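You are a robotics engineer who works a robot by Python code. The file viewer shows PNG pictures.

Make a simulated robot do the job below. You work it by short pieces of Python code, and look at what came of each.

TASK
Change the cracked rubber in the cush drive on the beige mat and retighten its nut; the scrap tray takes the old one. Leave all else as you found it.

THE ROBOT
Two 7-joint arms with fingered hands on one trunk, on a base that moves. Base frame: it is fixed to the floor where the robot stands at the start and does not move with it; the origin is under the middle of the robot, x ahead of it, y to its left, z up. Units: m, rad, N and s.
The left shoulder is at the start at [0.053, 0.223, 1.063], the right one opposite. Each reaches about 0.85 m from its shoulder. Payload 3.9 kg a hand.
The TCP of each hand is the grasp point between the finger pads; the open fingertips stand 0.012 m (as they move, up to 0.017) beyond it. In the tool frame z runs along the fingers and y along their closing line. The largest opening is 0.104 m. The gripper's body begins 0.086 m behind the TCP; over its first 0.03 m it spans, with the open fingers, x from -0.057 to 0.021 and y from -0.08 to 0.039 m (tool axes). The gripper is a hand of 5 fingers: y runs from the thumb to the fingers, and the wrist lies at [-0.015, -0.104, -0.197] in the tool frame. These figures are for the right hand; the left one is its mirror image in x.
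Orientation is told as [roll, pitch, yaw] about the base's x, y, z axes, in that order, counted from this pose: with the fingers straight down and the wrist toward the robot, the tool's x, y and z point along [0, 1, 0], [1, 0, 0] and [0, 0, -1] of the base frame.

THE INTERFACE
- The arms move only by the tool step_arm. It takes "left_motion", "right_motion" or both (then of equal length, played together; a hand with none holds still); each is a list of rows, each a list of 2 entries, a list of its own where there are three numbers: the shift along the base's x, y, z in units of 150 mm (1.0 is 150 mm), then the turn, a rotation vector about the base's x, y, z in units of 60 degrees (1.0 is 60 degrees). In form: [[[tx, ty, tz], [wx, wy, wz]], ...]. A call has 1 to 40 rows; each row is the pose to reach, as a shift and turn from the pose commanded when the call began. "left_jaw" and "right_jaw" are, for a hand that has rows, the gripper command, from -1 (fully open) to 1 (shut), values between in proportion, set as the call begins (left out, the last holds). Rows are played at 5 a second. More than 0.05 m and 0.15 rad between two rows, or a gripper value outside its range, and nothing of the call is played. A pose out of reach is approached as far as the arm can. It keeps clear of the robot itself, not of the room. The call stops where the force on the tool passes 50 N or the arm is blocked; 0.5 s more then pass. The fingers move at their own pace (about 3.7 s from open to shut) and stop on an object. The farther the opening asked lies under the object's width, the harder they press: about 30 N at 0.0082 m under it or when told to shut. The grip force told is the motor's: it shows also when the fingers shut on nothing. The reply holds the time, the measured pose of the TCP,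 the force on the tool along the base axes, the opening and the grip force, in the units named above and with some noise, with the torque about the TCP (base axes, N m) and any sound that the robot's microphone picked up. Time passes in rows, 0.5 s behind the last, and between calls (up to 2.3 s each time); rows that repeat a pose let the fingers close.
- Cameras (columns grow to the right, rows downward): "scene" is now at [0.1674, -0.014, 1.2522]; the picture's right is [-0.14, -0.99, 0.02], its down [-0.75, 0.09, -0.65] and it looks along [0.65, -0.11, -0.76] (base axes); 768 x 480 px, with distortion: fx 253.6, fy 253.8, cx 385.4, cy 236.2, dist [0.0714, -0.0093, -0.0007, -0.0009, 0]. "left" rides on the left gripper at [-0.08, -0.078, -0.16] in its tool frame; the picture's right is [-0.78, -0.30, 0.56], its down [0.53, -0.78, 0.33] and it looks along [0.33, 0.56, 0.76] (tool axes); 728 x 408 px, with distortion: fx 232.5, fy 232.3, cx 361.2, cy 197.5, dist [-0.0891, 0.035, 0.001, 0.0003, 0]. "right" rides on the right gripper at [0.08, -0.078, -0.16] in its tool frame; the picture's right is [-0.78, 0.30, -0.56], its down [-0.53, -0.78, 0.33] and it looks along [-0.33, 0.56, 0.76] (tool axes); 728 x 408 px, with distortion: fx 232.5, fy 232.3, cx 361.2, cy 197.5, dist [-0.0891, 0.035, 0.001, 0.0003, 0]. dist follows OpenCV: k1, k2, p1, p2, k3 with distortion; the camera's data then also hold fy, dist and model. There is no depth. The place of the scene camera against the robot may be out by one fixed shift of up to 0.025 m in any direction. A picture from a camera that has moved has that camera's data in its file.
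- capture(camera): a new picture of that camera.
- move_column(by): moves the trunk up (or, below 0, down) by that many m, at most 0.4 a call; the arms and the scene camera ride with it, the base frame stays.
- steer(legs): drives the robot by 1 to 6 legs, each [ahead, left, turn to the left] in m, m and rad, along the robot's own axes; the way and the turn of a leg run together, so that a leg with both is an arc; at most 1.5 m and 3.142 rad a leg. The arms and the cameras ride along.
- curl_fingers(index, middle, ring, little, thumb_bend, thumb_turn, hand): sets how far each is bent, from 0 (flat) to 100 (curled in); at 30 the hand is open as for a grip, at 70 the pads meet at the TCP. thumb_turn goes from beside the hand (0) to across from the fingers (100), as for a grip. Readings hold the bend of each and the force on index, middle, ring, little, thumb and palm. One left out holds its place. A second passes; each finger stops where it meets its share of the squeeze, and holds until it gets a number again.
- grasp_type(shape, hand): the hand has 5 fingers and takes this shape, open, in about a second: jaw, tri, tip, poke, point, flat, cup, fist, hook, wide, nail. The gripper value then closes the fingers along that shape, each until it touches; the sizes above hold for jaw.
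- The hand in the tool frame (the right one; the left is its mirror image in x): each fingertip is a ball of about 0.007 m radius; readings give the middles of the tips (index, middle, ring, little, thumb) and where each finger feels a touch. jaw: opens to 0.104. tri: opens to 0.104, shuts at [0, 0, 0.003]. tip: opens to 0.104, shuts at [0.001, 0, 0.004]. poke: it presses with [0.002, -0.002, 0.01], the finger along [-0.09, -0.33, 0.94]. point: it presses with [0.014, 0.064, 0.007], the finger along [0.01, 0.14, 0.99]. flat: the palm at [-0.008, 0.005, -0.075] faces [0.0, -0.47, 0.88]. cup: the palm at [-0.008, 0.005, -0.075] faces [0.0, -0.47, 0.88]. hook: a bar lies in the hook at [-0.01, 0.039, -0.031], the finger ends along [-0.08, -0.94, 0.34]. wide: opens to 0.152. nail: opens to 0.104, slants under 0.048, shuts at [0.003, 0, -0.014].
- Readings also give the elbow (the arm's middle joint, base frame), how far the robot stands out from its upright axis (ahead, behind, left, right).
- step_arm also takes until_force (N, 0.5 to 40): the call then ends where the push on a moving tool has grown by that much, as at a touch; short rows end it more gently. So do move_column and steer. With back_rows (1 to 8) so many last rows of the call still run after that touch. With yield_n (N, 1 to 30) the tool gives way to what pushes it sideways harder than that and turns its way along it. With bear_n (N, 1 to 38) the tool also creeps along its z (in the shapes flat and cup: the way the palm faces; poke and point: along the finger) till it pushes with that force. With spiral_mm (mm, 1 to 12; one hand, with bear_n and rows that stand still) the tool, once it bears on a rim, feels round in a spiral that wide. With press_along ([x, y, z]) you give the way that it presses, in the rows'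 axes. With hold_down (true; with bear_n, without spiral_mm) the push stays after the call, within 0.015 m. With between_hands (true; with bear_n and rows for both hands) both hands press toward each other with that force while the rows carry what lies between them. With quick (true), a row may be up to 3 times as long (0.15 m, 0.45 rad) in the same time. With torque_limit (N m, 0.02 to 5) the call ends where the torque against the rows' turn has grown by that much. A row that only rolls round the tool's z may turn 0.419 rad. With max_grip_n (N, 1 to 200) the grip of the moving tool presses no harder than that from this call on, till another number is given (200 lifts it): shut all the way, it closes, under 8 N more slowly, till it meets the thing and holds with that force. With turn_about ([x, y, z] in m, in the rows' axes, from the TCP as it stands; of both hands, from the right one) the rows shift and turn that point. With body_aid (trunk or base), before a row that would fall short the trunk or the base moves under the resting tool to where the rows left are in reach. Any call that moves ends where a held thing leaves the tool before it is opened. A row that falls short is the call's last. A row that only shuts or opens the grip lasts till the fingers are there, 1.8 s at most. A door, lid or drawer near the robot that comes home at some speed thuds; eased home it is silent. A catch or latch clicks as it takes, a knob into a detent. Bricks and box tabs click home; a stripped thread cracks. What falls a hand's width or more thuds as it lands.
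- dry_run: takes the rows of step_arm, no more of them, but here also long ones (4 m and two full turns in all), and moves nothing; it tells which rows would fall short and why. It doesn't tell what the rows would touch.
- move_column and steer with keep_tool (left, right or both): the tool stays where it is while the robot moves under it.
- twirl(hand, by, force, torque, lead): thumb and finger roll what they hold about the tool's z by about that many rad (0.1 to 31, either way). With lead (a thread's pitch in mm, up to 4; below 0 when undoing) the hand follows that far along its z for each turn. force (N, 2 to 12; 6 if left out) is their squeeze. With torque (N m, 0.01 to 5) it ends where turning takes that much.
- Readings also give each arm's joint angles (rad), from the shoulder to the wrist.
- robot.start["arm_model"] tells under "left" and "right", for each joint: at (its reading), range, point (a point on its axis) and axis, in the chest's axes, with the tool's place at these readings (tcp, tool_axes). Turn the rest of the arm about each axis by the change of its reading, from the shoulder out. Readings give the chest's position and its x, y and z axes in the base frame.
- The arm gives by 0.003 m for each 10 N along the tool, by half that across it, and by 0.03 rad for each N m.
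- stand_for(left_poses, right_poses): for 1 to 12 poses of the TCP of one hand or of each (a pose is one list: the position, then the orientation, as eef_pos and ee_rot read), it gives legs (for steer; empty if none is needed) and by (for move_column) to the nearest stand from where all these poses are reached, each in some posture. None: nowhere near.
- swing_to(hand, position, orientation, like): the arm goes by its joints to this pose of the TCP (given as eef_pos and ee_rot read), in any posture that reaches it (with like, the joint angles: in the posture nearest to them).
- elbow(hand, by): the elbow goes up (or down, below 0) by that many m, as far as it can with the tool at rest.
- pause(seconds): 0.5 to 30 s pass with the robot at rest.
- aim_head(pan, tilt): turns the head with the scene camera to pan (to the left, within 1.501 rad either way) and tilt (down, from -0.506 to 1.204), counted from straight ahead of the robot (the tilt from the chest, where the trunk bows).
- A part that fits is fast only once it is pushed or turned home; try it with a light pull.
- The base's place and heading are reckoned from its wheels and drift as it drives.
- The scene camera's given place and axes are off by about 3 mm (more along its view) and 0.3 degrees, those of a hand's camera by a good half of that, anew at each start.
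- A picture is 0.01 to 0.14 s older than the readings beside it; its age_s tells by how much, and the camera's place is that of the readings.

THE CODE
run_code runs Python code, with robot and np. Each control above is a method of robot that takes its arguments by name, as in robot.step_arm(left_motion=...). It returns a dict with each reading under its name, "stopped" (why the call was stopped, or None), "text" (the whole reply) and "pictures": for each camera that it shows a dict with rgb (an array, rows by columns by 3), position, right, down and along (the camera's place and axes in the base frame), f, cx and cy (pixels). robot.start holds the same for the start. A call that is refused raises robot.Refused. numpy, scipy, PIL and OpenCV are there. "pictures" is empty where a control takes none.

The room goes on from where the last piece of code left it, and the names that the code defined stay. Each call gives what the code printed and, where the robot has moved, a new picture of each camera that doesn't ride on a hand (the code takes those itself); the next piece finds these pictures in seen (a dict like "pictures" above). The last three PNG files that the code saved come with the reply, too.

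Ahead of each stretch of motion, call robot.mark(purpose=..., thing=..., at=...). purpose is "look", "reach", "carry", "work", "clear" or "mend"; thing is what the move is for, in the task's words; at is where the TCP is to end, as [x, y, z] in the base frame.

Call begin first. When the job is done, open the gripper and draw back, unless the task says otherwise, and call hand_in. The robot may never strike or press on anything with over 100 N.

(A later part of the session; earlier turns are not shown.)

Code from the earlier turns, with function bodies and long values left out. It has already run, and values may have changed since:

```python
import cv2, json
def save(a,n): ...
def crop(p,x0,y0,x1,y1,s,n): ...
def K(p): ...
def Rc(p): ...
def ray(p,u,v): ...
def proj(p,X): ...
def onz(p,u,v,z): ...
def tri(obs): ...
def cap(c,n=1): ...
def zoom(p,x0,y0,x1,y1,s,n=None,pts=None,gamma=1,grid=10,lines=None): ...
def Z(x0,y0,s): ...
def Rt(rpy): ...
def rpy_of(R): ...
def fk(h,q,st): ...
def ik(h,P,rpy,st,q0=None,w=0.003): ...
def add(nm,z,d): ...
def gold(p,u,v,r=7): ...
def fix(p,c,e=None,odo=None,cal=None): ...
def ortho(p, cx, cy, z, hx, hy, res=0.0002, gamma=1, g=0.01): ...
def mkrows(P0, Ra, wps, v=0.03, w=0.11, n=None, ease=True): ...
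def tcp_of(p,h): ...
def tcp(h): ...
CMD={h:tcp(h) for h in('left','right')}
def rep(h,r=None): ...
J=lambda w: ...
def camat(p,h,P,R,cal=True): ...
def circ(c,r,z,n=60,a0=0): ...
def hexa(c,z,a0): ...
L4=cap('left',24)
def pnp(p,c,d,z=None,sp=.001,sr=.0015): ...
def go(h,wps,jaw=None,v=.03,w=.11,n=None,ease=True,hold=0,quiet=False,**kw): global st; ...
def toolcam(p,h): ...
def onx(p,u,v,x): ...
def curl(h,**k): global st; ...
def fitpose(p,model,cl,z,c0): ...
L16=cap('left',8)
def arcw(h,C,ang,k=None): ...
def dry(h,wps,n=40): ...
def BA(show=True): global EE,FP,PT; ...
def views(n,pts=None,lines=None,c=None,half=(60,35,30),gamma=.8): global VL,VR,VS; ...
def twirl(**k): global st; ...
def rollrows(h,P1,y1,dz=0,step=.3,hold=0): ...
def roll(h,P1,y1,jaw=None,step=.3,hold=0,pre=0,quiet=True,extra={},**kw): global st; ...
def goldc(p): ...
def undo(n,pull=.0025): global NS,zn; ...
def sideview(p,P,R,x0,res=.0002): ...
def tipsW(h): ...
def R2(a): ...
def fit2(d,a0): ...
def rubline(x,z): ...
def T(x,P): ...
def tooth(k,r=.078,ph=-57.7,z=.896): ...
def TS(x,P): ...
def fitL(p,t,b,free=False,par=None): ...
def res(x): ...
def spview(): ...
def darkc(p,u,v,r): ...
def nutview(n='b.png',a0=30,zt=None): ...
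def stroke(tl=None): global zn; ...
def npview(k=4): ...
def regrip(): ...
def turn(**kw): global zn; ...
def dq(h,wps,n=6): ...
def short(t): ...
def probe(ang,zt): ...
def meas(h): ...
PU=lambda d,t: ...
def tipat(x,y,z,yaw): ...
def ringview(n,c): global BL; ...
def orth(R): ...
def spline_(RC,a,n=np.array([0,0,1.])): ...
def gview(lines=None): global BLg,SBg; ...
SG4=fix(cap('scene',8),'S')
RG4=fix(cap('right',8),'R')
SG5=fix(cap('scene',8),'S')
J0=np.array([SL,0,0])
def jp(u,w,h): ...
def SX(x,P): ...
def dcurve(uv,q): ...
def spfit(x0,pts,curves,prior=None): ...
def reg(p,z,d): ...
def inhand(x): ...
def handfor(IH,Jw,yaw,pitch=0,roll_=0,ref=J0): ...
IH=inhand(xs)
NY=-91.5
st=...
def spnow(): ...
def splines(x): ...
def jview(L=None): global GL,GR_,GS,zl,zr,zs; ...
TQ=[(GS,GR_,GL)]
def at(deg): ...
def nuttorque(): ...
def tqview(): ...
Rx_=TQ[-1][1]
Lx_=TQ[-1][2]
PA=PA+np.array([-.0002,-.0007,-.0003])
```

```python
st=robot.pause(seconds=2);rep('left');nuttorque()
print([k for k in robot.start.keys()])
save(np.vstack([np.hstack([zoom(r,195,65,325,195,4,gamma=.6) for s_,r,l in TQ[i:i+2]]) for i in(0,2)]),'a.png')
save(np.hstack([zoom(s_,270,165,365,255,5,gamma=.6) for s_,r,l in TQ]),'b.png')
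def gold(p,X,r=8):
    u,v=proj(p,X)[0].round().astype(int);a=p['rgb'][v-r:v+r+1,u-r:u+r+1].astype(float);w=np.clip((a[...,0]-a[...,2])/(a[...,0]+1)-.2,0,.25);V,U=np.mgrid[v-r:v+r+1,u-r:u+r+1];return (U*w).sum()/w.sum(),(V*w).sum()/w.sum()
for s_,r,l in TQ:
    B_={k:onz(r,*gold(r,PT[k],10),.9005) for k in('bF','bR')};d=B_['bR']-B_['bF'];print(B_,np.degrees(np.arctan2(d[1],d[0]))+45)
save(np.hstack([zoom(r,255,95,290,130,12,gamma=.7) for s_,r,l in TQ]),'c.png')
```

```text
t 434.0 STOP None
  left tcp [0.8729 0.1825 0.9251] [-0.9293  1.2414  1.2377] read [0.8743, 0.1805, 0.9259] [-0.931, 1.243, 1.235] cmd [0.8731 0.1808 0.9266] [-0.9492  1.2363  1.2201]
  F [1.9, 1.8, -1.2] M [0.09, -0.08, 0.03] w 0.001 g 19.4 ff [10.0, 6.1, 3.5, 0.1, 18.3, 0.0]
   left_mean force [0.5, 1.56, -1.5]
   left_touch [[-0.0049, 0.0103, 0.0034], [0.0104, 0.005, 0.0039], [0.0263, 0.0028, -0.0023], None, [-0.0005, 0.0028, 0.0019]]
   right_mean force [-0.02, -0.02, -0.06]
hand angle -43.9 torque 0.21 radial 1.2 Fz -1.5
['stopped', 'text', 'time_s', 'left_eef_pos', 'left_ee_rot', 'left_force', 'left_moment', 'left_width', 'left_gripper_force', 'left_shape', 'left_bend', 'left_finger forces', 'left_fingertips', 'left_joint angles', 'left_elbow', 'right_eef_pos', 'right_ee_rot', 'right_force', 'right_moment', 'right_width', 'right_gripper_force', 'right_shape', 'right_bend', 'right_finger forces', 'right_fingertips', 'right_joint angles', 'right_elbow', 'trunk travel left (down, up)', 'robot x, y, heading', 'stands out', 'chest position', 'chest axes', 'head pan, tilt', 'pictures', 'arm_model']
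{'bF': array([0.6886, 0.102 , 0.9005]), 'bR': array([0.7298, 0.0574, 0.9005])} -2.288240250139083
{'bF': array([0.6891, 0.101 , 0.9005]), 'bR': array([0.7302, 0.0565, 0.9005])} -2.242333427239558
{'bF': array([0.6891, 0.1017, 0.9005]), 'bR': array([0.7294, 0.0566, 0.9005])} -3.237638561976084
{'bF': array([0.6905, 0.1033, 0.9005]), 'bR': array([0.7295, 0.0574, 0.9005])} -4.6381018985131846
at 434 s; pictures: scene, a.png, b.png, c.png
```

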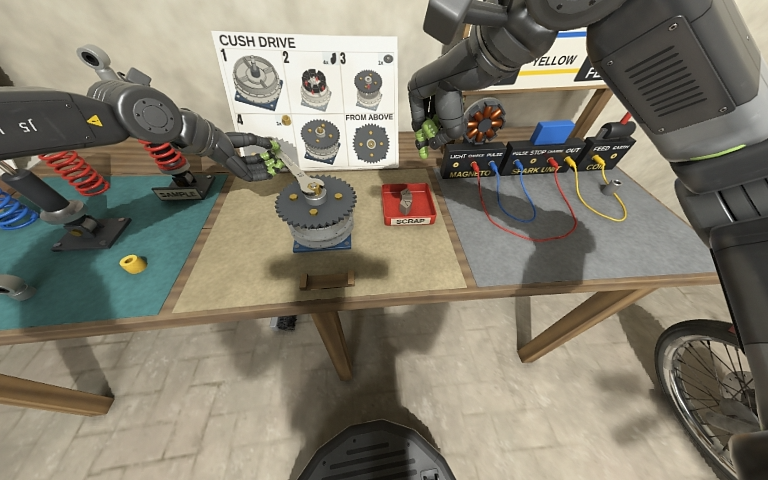

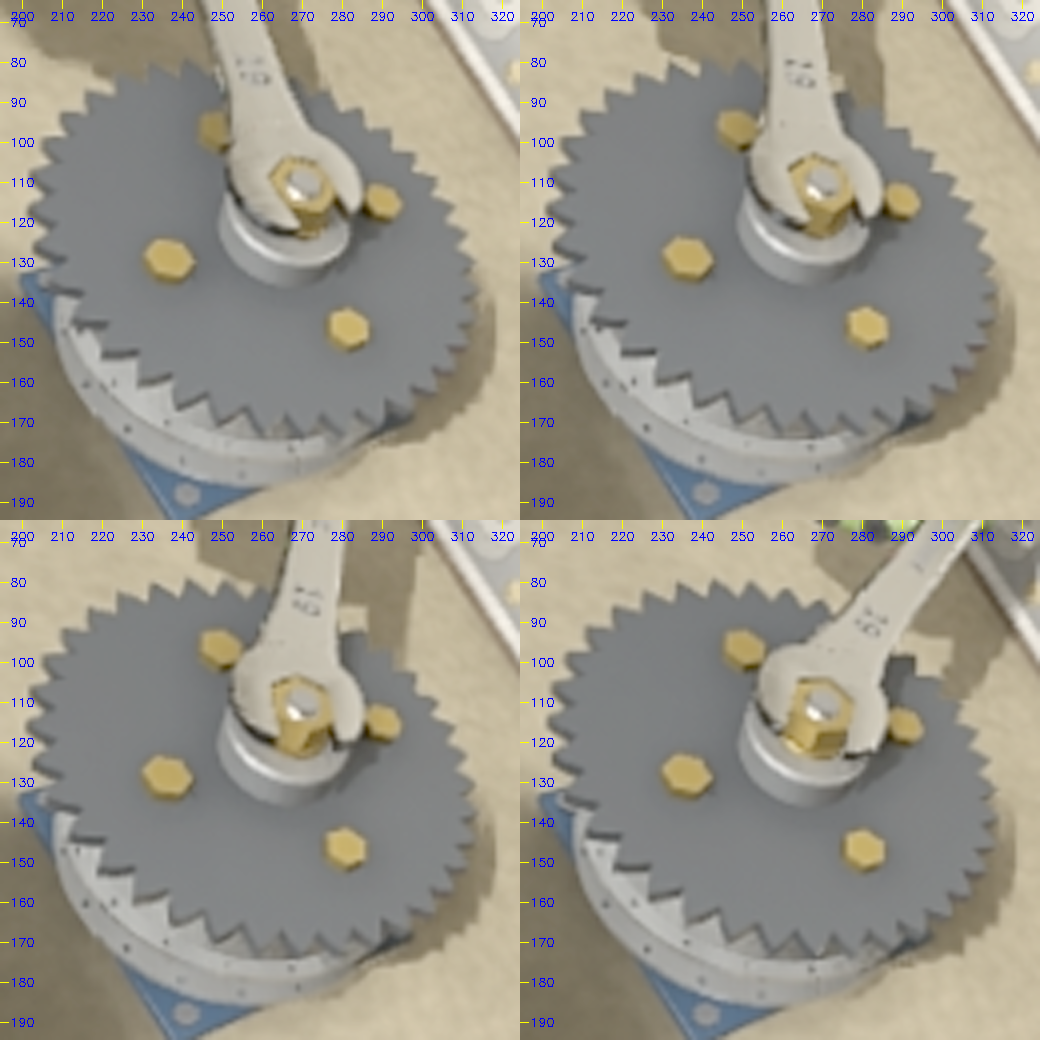

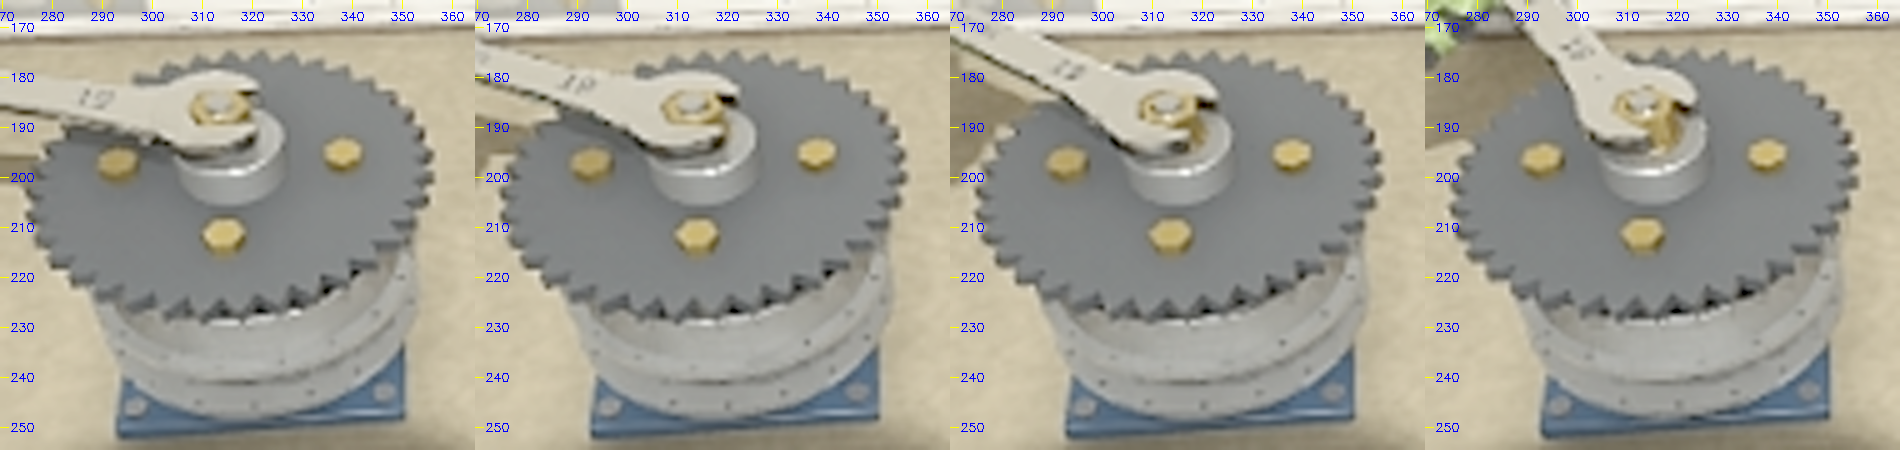

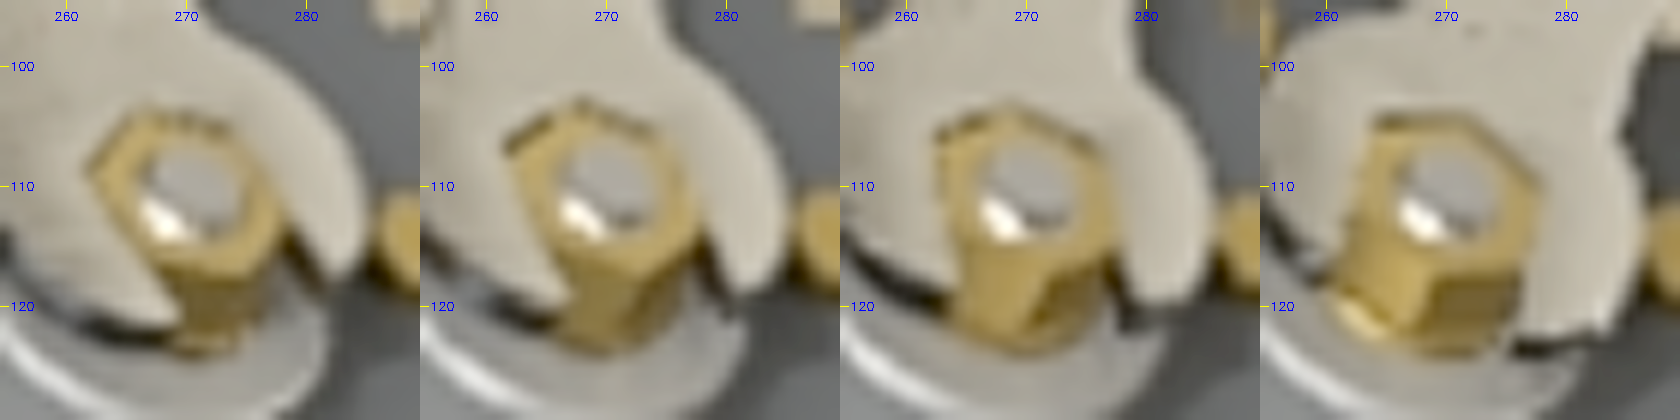

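```python
def atb(deg,back,up=0):
    P,r=at(deg);a=np.radians(NY+deg);return (P-back*np.array([np.cos(a),np.sin(a),0])+[0,0,up],r)
wa=[atb(-38.5,.001),atb(-38.5,.012),atb(-38.5,.034,.001)];wb=[atb(a,.036,.002) for a in np.linspace(-34,22,8)]
t=dq('left',wa+wb,n=30).split('\n')[0];print(t)
robot.mark(purpose='work',thing='nut',at=[float(v) for v in at(22)[0]])
go('left',wa,v=.005,until_force=5)
if not st['stopped'] and t.startswith('every'):
    go('left',wb,v=.018,w=.09);print(st['left_fingertips'],st['left_joint angles'],st['left_elbow'])
jview();print(SX(spnow(),J0))
save(np.hstack([ortho(p,.73,.115,.925,.03,.04,.0001,.7,.01) for p in (GR_,GS)]),'a.png')
```

```text
every row is in reach
t 435.9 STOP stopped in row 7 (left hand): the force on the tool changed by as much as was asked; the commanded pose now lies on the row's line, as far along as the tool got
  left tcp [0.8673 0.1967 0.9258] [-0.9317  1.236   1.3292] read [0.8676, 0.1934, 0.9263] [-0.936, 1.24, 1.325] cmd [0.8675 0.195  0.926 ] [-0.9339  1.238   1.3271]
  F [1.3, -1.2, -1.7] M [0.06, -0.05, 0.0] w 0.0012 g 19.1 ff [10.1, 6.2, 3.4, 0.0, 18.5, 0.0]
   left_touch [[-0.0057, 0.0101, 0.004], [0.0097, 0.0044, 0.0039], [0.0259, 0.0012, -0.0017], None, [-0.0004, 0.0028, 0.002]]
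   left joints allow a turn about the tool's z of [0.175, -0.873]
   stopped in row 7 (left hand) the force on the tool changed by as much as was asked; the commanded pose now lies on the row's line, as far along as the tool got
right origin 210 50
[[0.7357 0.1025 0.9208]]
at 436 s; pictures: scene, b.png, c.png, a.png
```

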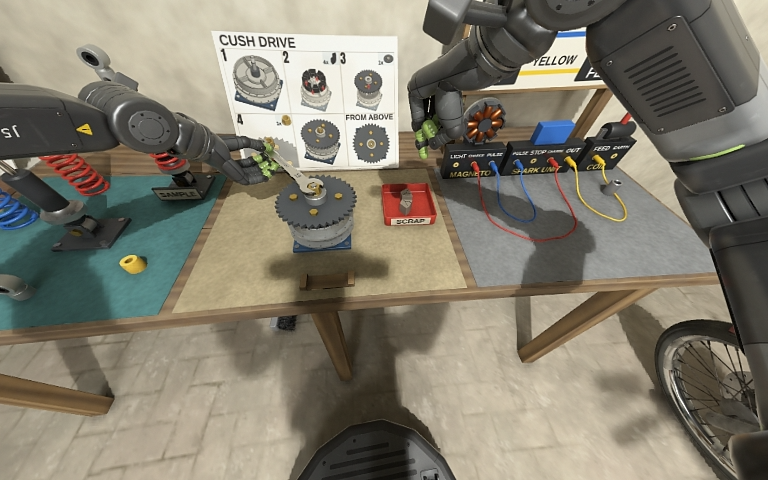

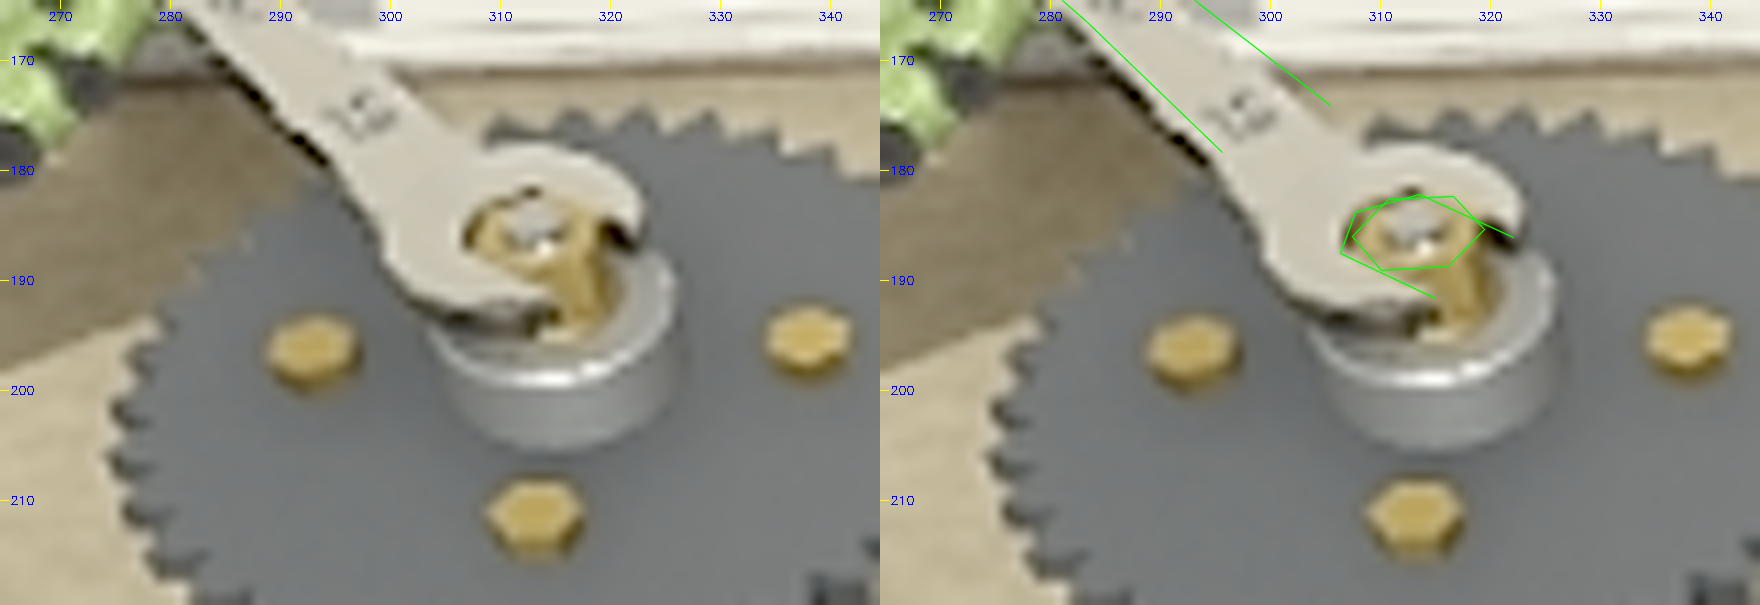

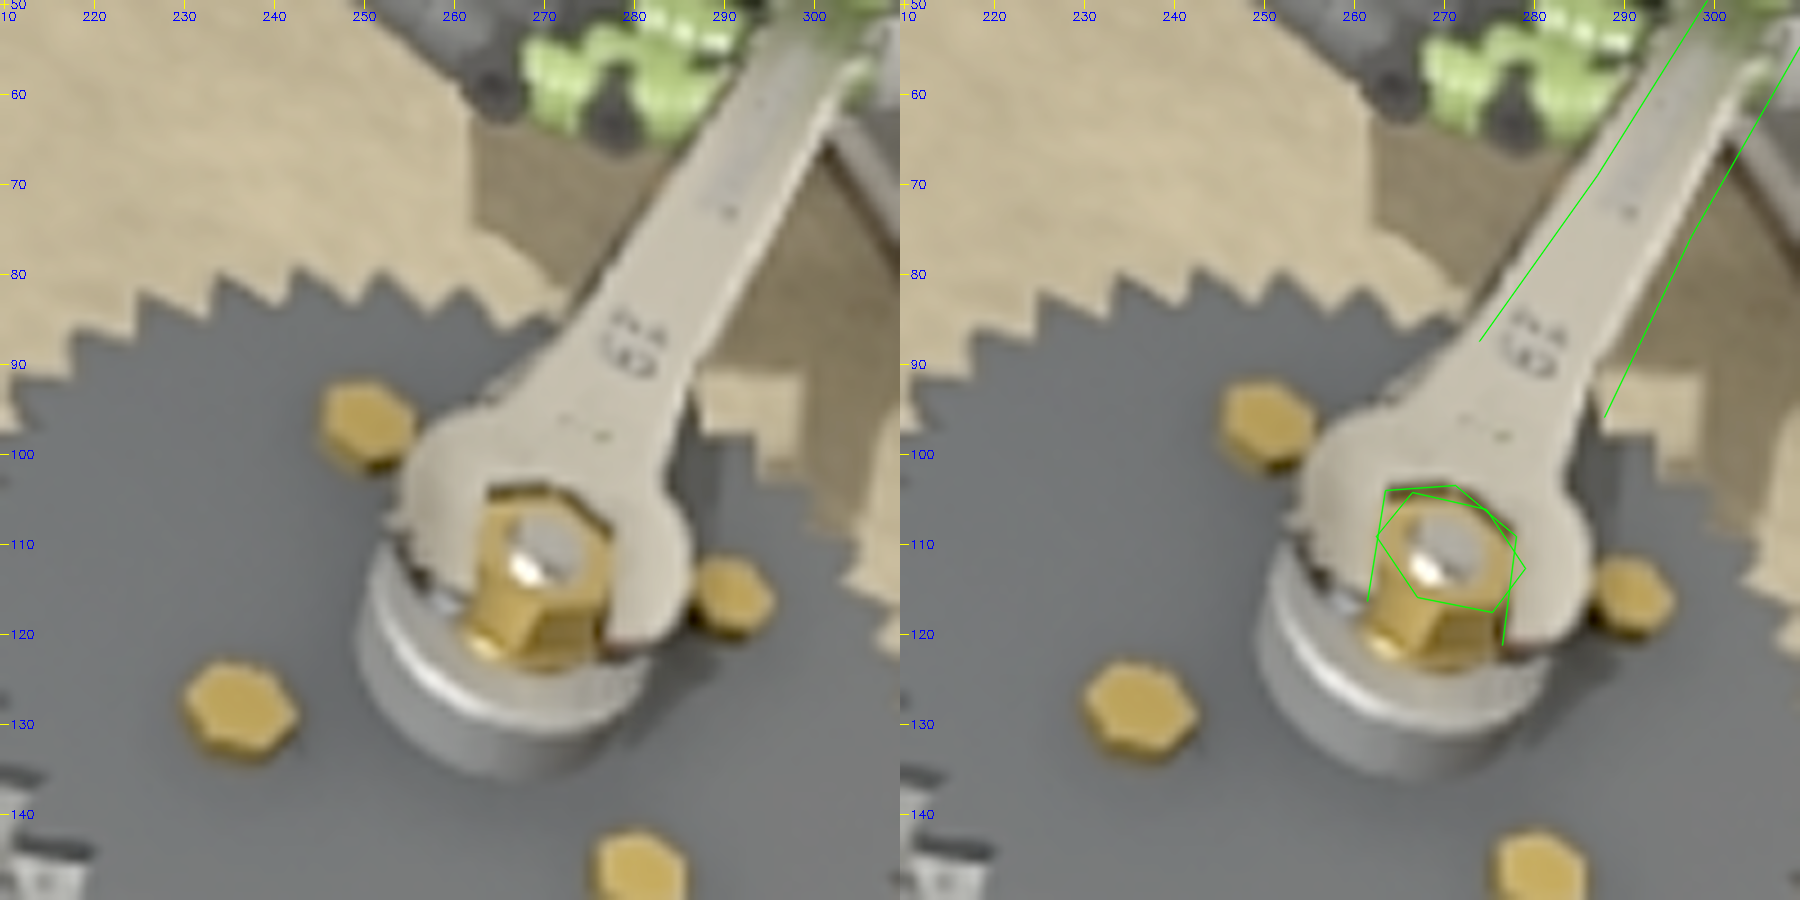

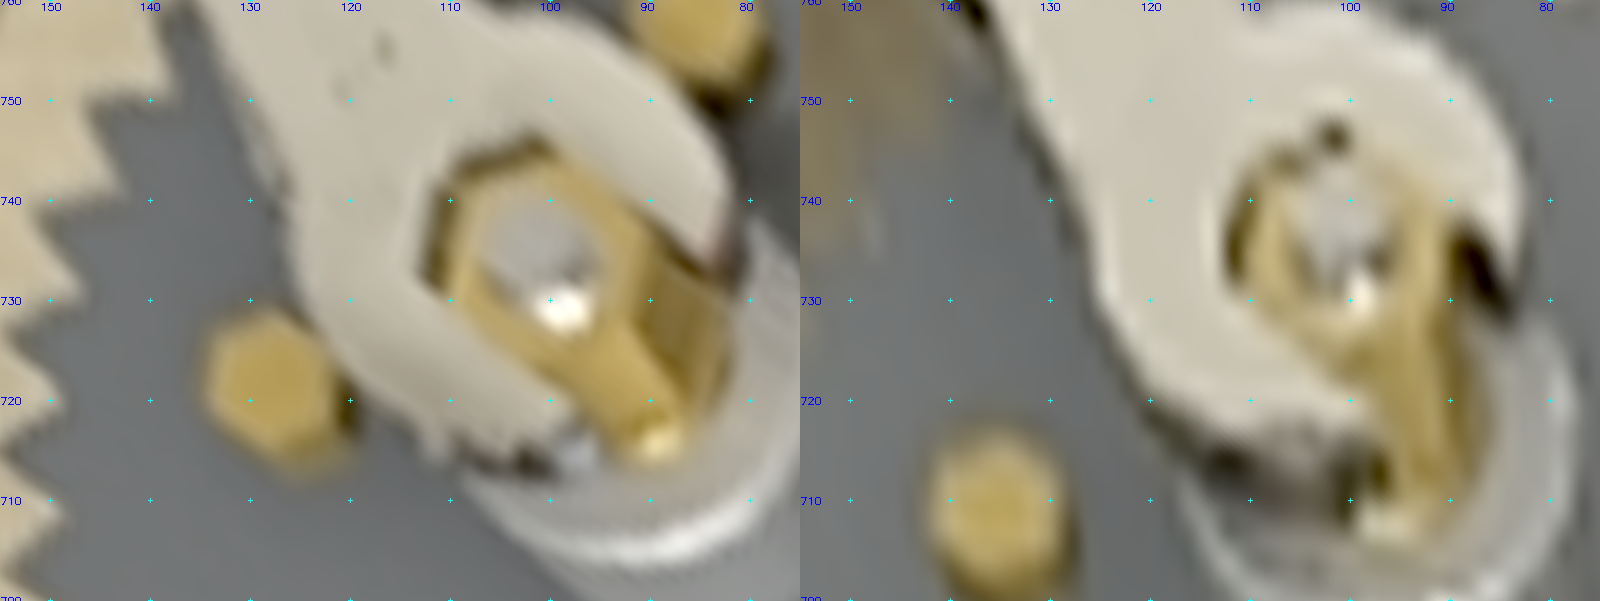

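```python
NY=-90.5
wa=[atb(-42,.003),atb(-42,.012),atb(-42,.034,.001)];wb=[atb(a,.036,.002) for a in np.linspace(-37,18,8)]
go('left',wa,v=.004,until_force=6)
if not st['stopped']:
    go('left',wb,v=.018,w=.09);print(st['left_fingertips'],st['left_joint angles'],st['left_elbow'])
jview();print(SX(spnow(),J0))
save(np.hstack([ortho(p,.73,.115,.925,.03,.04,.0001,.7,.01) for p in (GR_,GS)]),'a.png')
```

```text
t 439.0 STOP None
  left tcp [0.8927 0.2117 0.9267] [-0.9441  1.2376  1.2608] read [0.8923, 0.2103, 0.9282] [-0.948, 1.238, 1.257] cmd [0.8932 0.2106 0.9276] [-0.9492  1.2363  1.255 ]
  F [1.2, -0.3, -1.5] M [0.08, -0.08, 0.01] w 0.0009 g 19.3 ff [9.8, 6.2, 4.1, 0.4, 19.0, 0.1]
   left_touch [[-0.0052, 0.0102, 0.0036], [0.0095, 0.0046, 0.0042], [0.0252, 0.0029, -0.002], [0.0398, 0.0017, -0.0127], [-0.0008, 0.0027, 0.0022]]
   left joints allow a turn about the tool's z of [0.349, -0.349]
t 442.5 STOP None
  left tcp [0.7155 0.2946 0.9281] [-0.9521  1.2304  2.3023] read [0.7165, 0.2934, 0.9286] [-0.949, 1.23, 2.301] cmd [0.7176 0.2945 0.9286] [-0.9492  1.2363  2.3022]
  F [-0.5, -0.2, -1.7] M [0.14, -0.01, 0.0] w 0.0009 g 19.8 ff [10.0, 6.1, 4.1, 0.6, 19.0, 0.0]
   left_touch [[-0.005, 0.0101, 0.0042], [0.0103, 0.0051, 0.0036], [0.0257, 0.0026, -0.0014], [0.0401, 0.0009, -0.013], [-0.0012, 0.0034, 0.0022]]
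   left joints allow a turn about the tool's z of [0.873, -1.396]
[[-0.0047, 0.014, 0.0045], [0.0109, 0.0096, 0.0063], [0.0268, 0.007, -0.0014], [0.0414, 0.0064, -0.0139], [-0.0025, -0.0013, 0.0012]] [-0.794, 2.429, 0.836, 2.189, -2.147, 1.264, 1.56] [0.4432, 0.4768, 1.2008]
right origin 210 50
[[0.7212 0.1331 0.9216]]
at 443 s; pictures: scene, b.png, c.png, a.png
```

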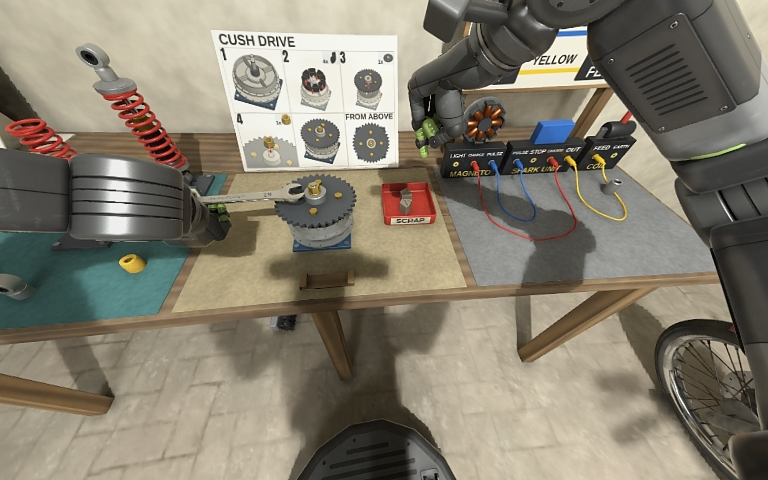

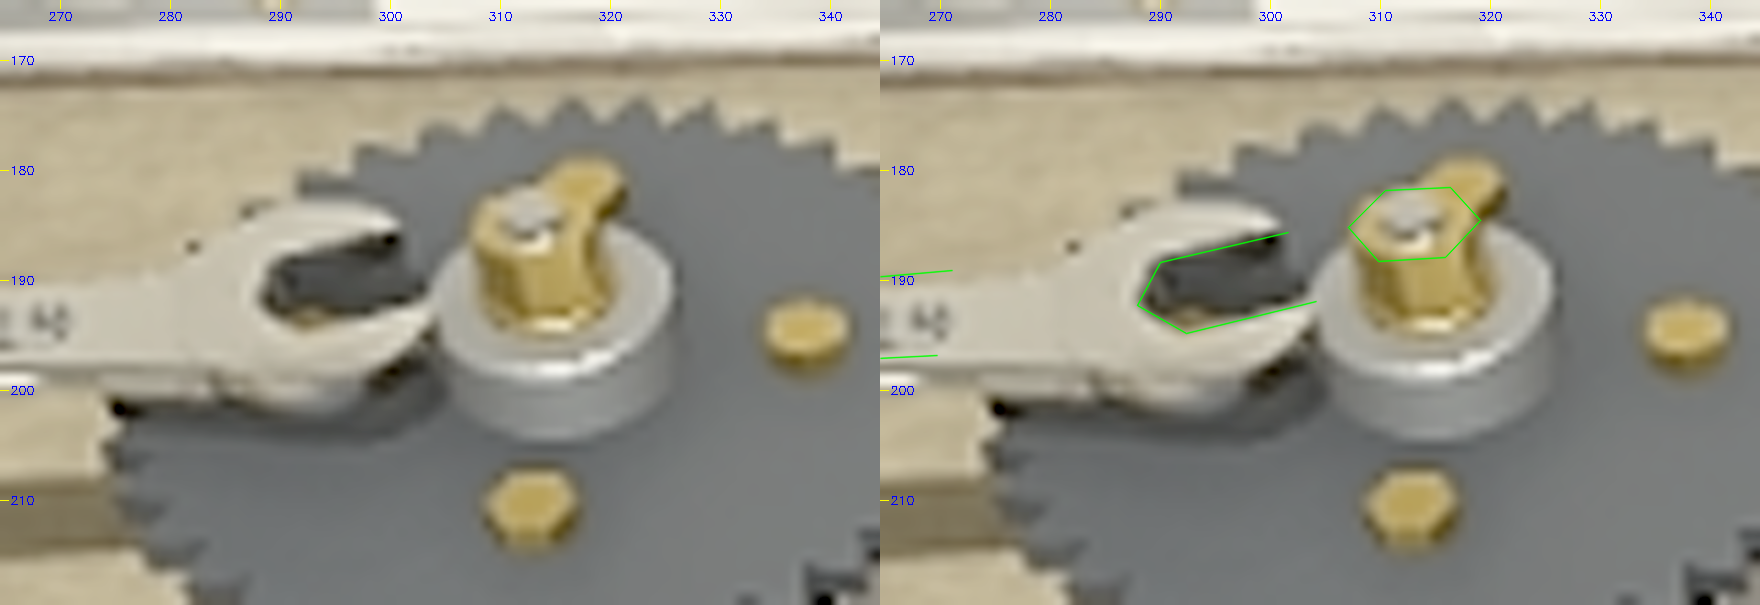

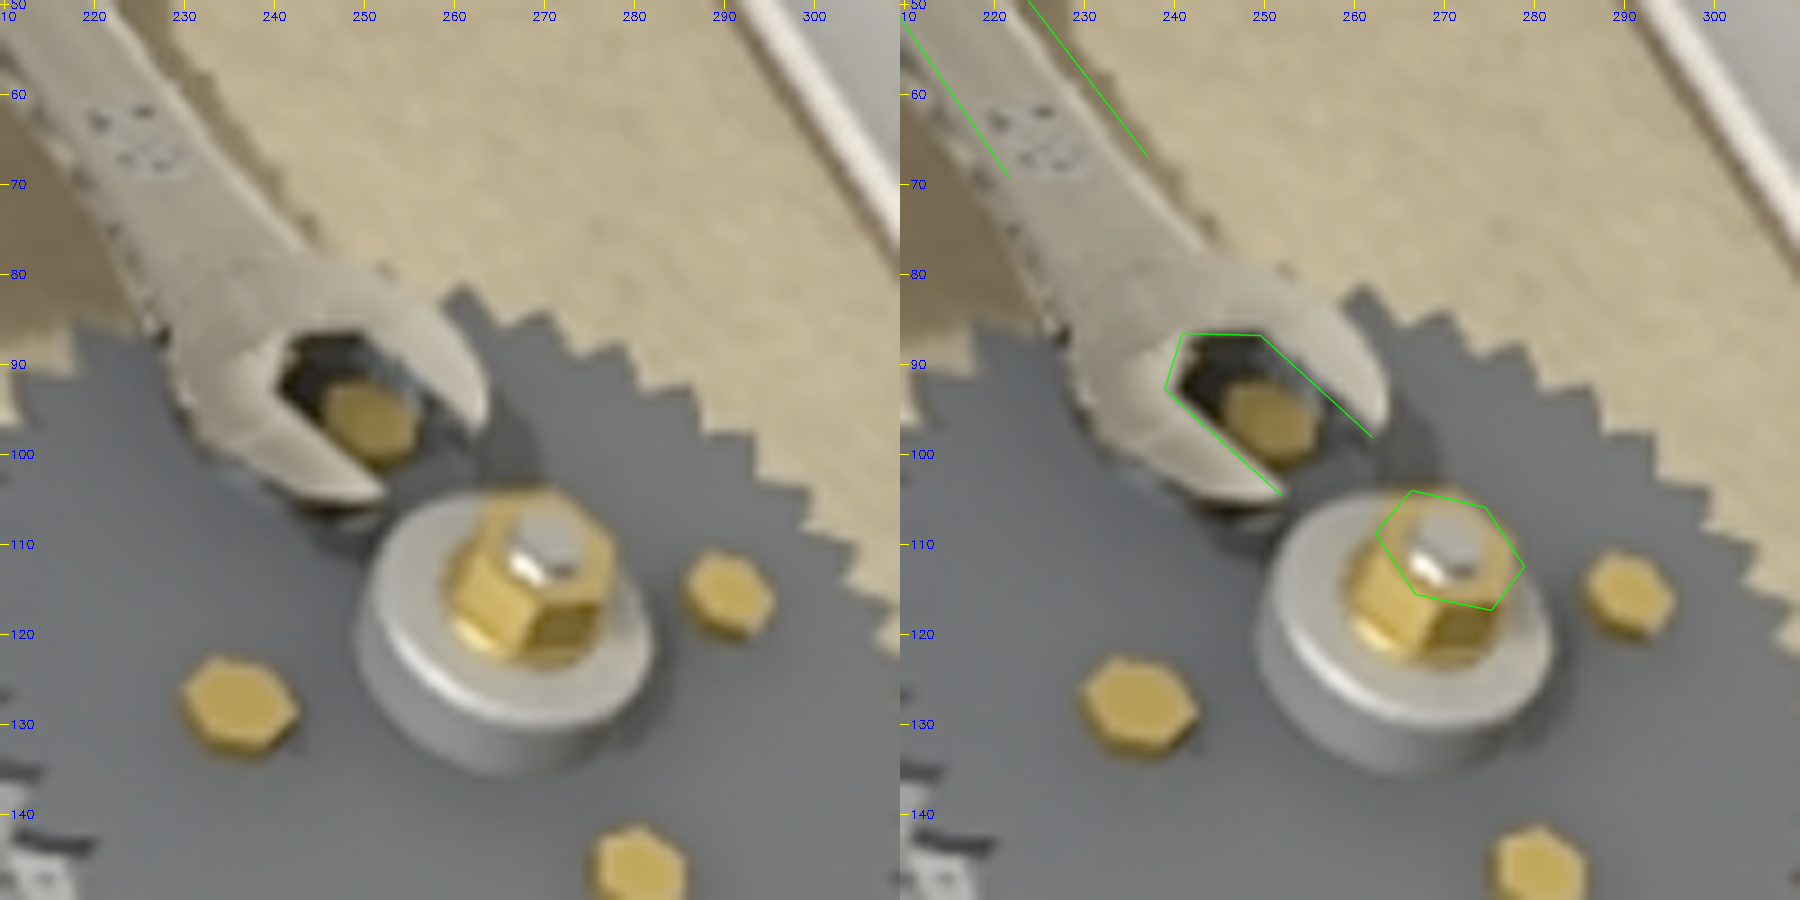

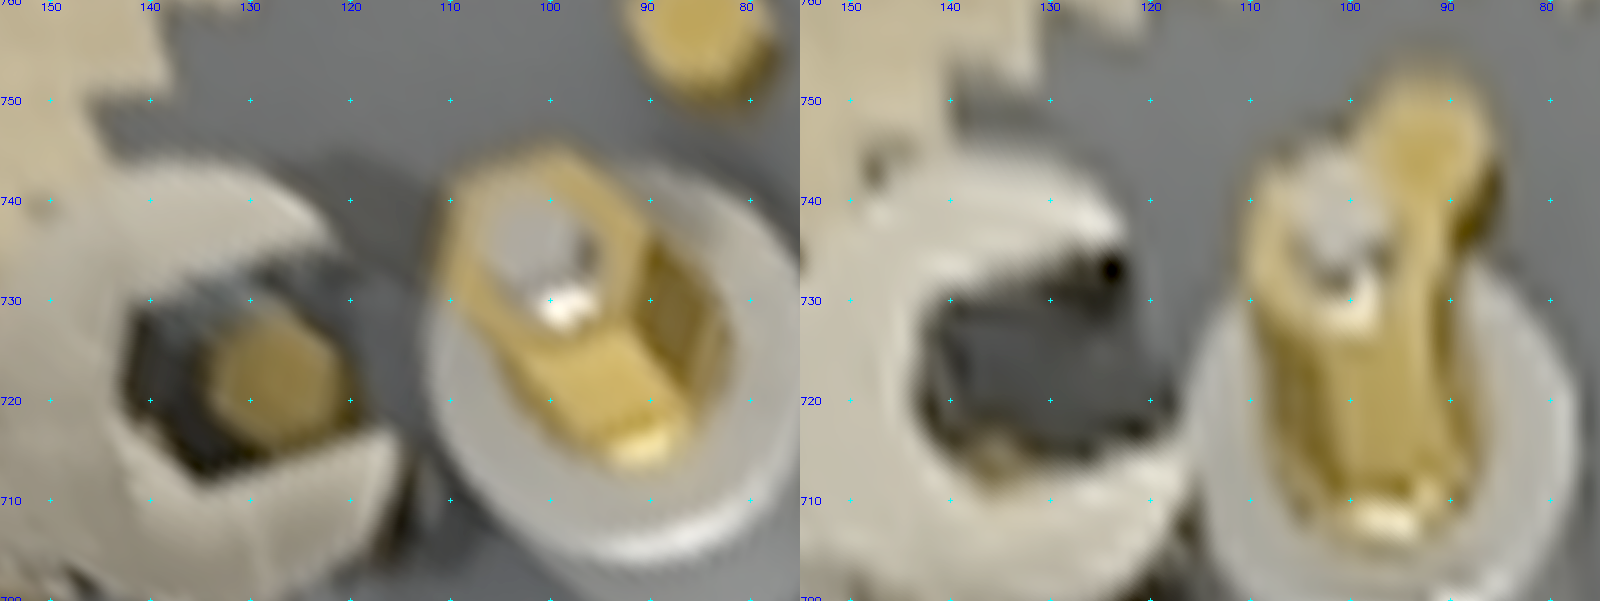

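```python
Pc,Rc0=CMD['left'];rp=rpy_of(Rc0);a_=np.radians(-72.5);JDW=np.array([np.cos(a_),np.sin(a_),0]);off=np.array([.0008,.0002,.0007])
go('left',[(Pc+.004*JDW+off,rp),(Pc+.0355*JDW+off,rp)],v=.0028,ease=False,until_force=3)
print(st['left_fingertips']);print(SX(spnow(),J0))
jview()
save(np.hstack([ortho(p,.73,.115,.925,.03,.04,.0001,.7,.01) for p in (GR_,GS)]),'a.png')
```

```text
t 444.5 STOP stopped in row 7 (left hand): the force on the tool changed by as much as was asked; the commanded pose now lies on the row's line, as far along as the tool got
  left tcp [0.7213 0.2812 0.9294] [-0.955   1.2295  2.2985] read [0.722, 0.2804, 0.9299] [-0.955, 1.23, 2.298] cmd [0.7217 0.2808 0.9297] [-0.955   1.2298  2.2982]
  F [-0.5, 0.5, -1.7] M [0.14, 0.0, -0.01] w 0.0009 g 20.2 ff [10.1, 6.1, 4.1, 0.6, 19.2, 0.0]
   left_touch [[-0.0051, 0.0094, 0.0039], [0.0095, 0.0046, 0.0038], [0.0265, 0.0025, -0.0019], [0.04, 0.001, -0.0131], [-0.0011, 0.0024, 0.0019]]
   left joints allow a turn about the tool's z of [0.698, -1.396]
   stopped in row 7 (left hand) the force on the tool changed by as much as was asked; the commanded pose now lies on the row's line, as far along as the tool got
[[-0.0047, 0.014, 0.0045], [0.0109, 0.0096, 0.0063], [0.0268, 0.007, -0.0014], [0.0414, 0.0064, -0.0139], [-0.0024, -0.0019, 0.001]]
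[[0.7269 0.12   0.9227]]
right origin 210 50
at 445 s; pictures: scene, b.png, c.png, a.png
```

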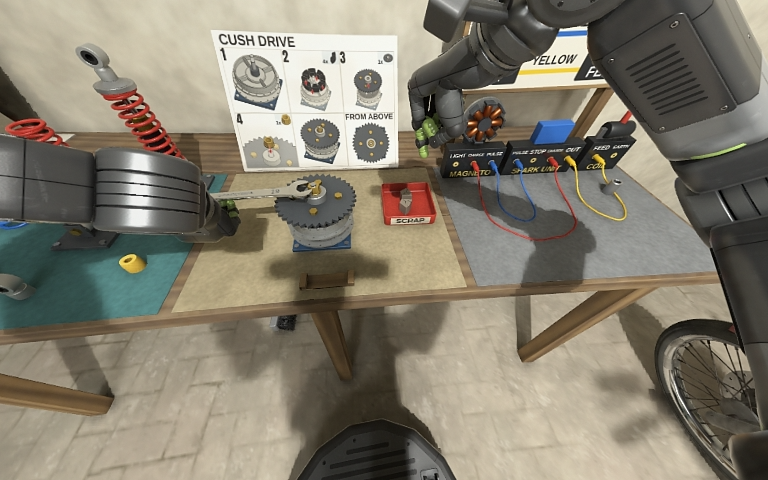

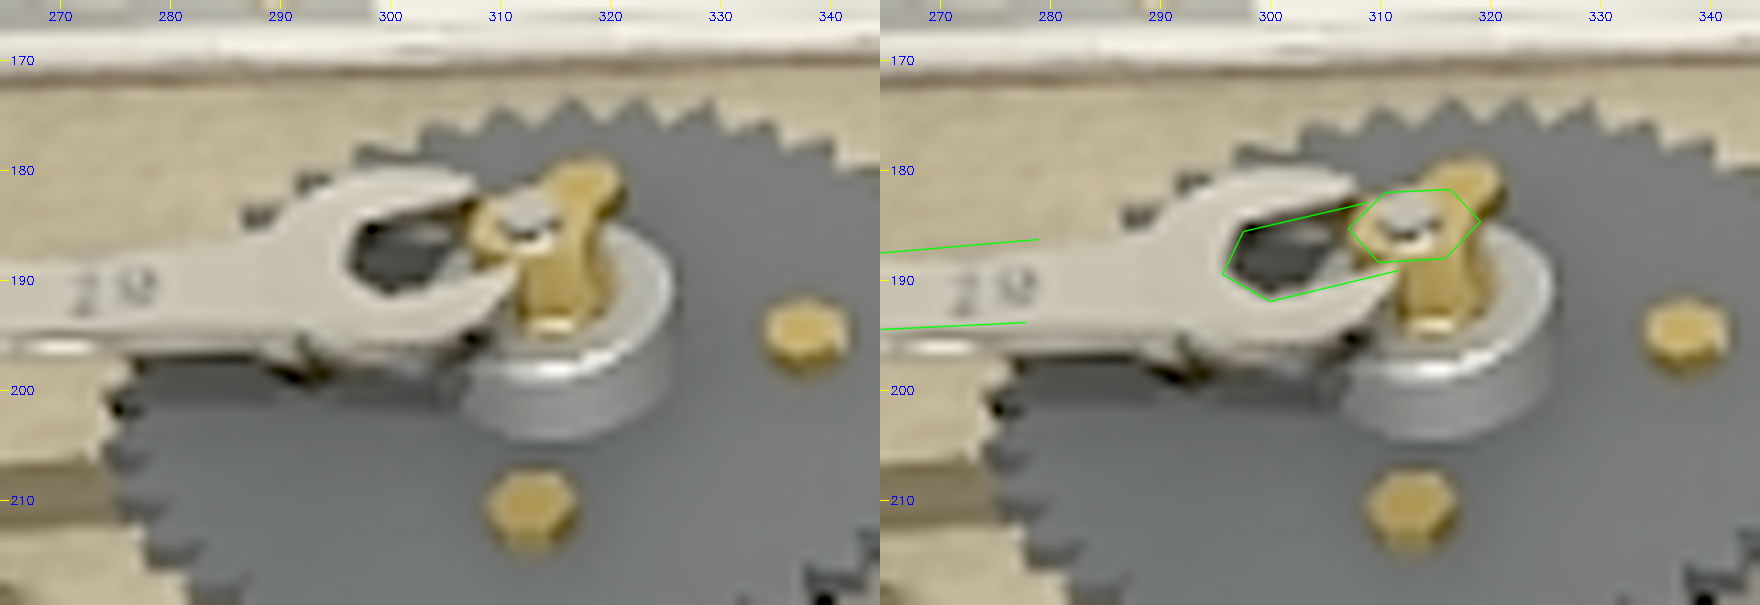

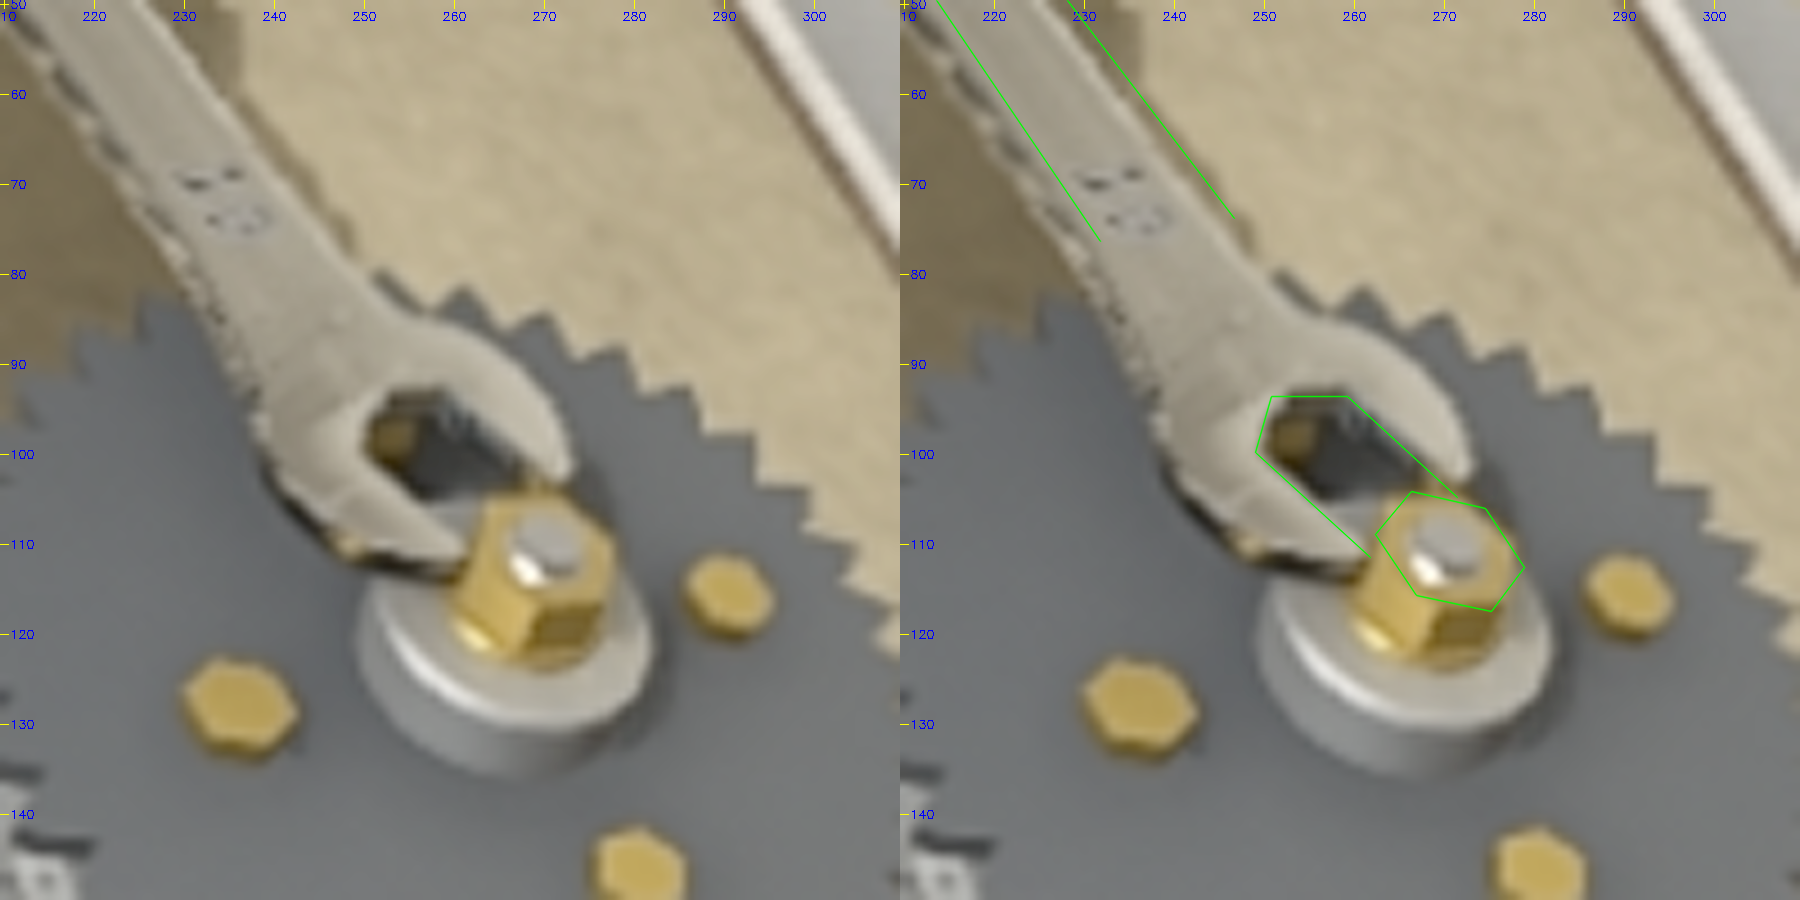

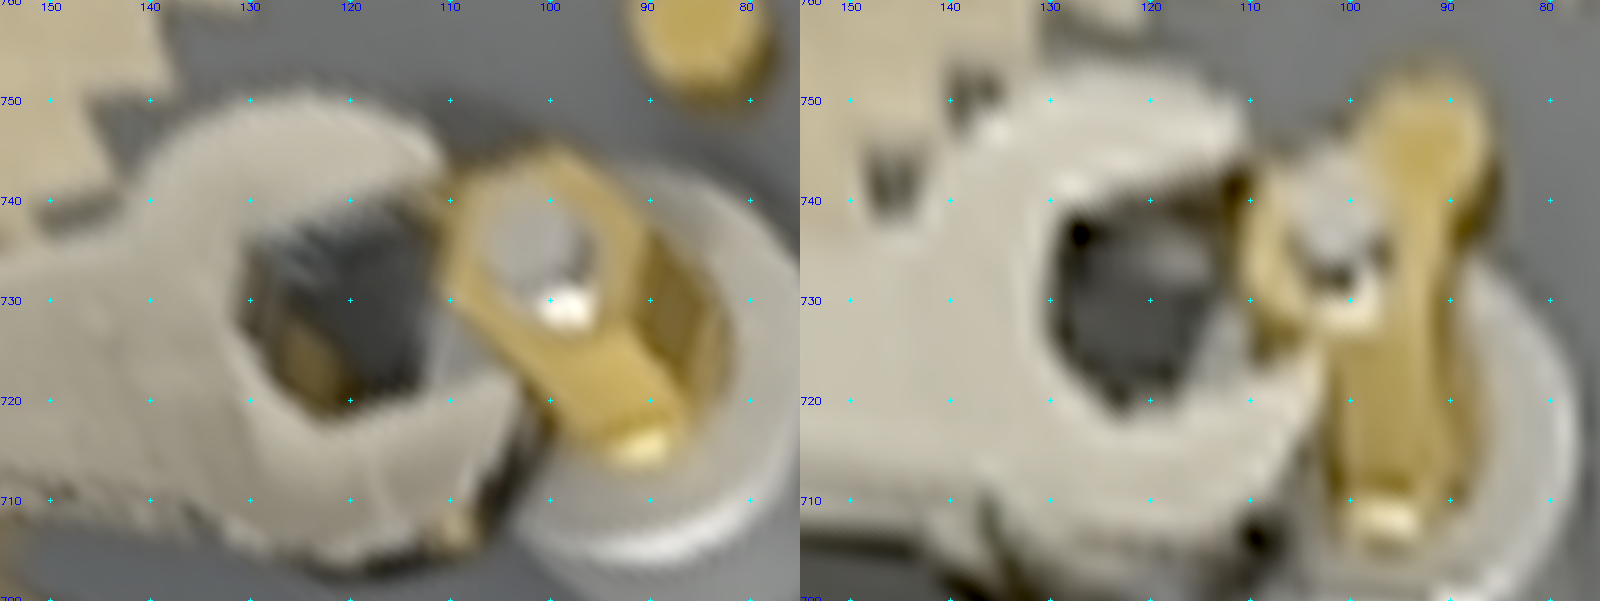

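```python
Pc2=CMD['left'][0];off=np.array([-.0008,-.0002,-.0015])
go('left',[(Pc2+off,rp),(Pc2+.022*JDW+off,rp)],v=.0022,ease=False,until_force=3)
print(SX(spnow(),J0))
jview()
save(np.hstack([ortho(p,.73,.115,.925,.03,.04,.0001,.7,.01) for p in (GR_,GS)]),'a.png')
```

```text
t 445.7 STOP stopped in row 4 (left hand): the force on the tool changed by as much as was asked; the commanded pose now lies on the row's line, as far along as the tool got
  left tcp [0.7204 0.2811 0.9275] [-0.9553  1.2378  2.298 ] read [0.7212, 0.279, 0.9286] [-0.955, 1.24, 2.299] cmd [0.7208 0.28   0.9281] [-0.9552  1.2389  2.2985]
  F [0.0, -0.2, -2.0] M [0.12, 0.0, -0.02] w 0.0009 g 20.2 ff [10.1, 6.1, 3.9, 0.5, 19.2, 0.0]
   left_touch [[-0.0051, 0.0106, 0.004], [0.0104, 0.0051, 0.0036], [0.0259, 0.0029, -0.0016], [0.0396, 0.0011, -0.013], [-0.001, 0.0032, 0.0011]]
   left joints allow a turn about the tool's z of [0.698, -1.396]
   stopped in row 4 (left hand) the force on the tool changed by as much as was asked; the commanded pose now lies on the row's line, as far along as the tool got
[[0.7262 0.1192 0.9222]]
right origin 210 50
at 446 s; pictures: scene, b.png, c.png, a.png
```

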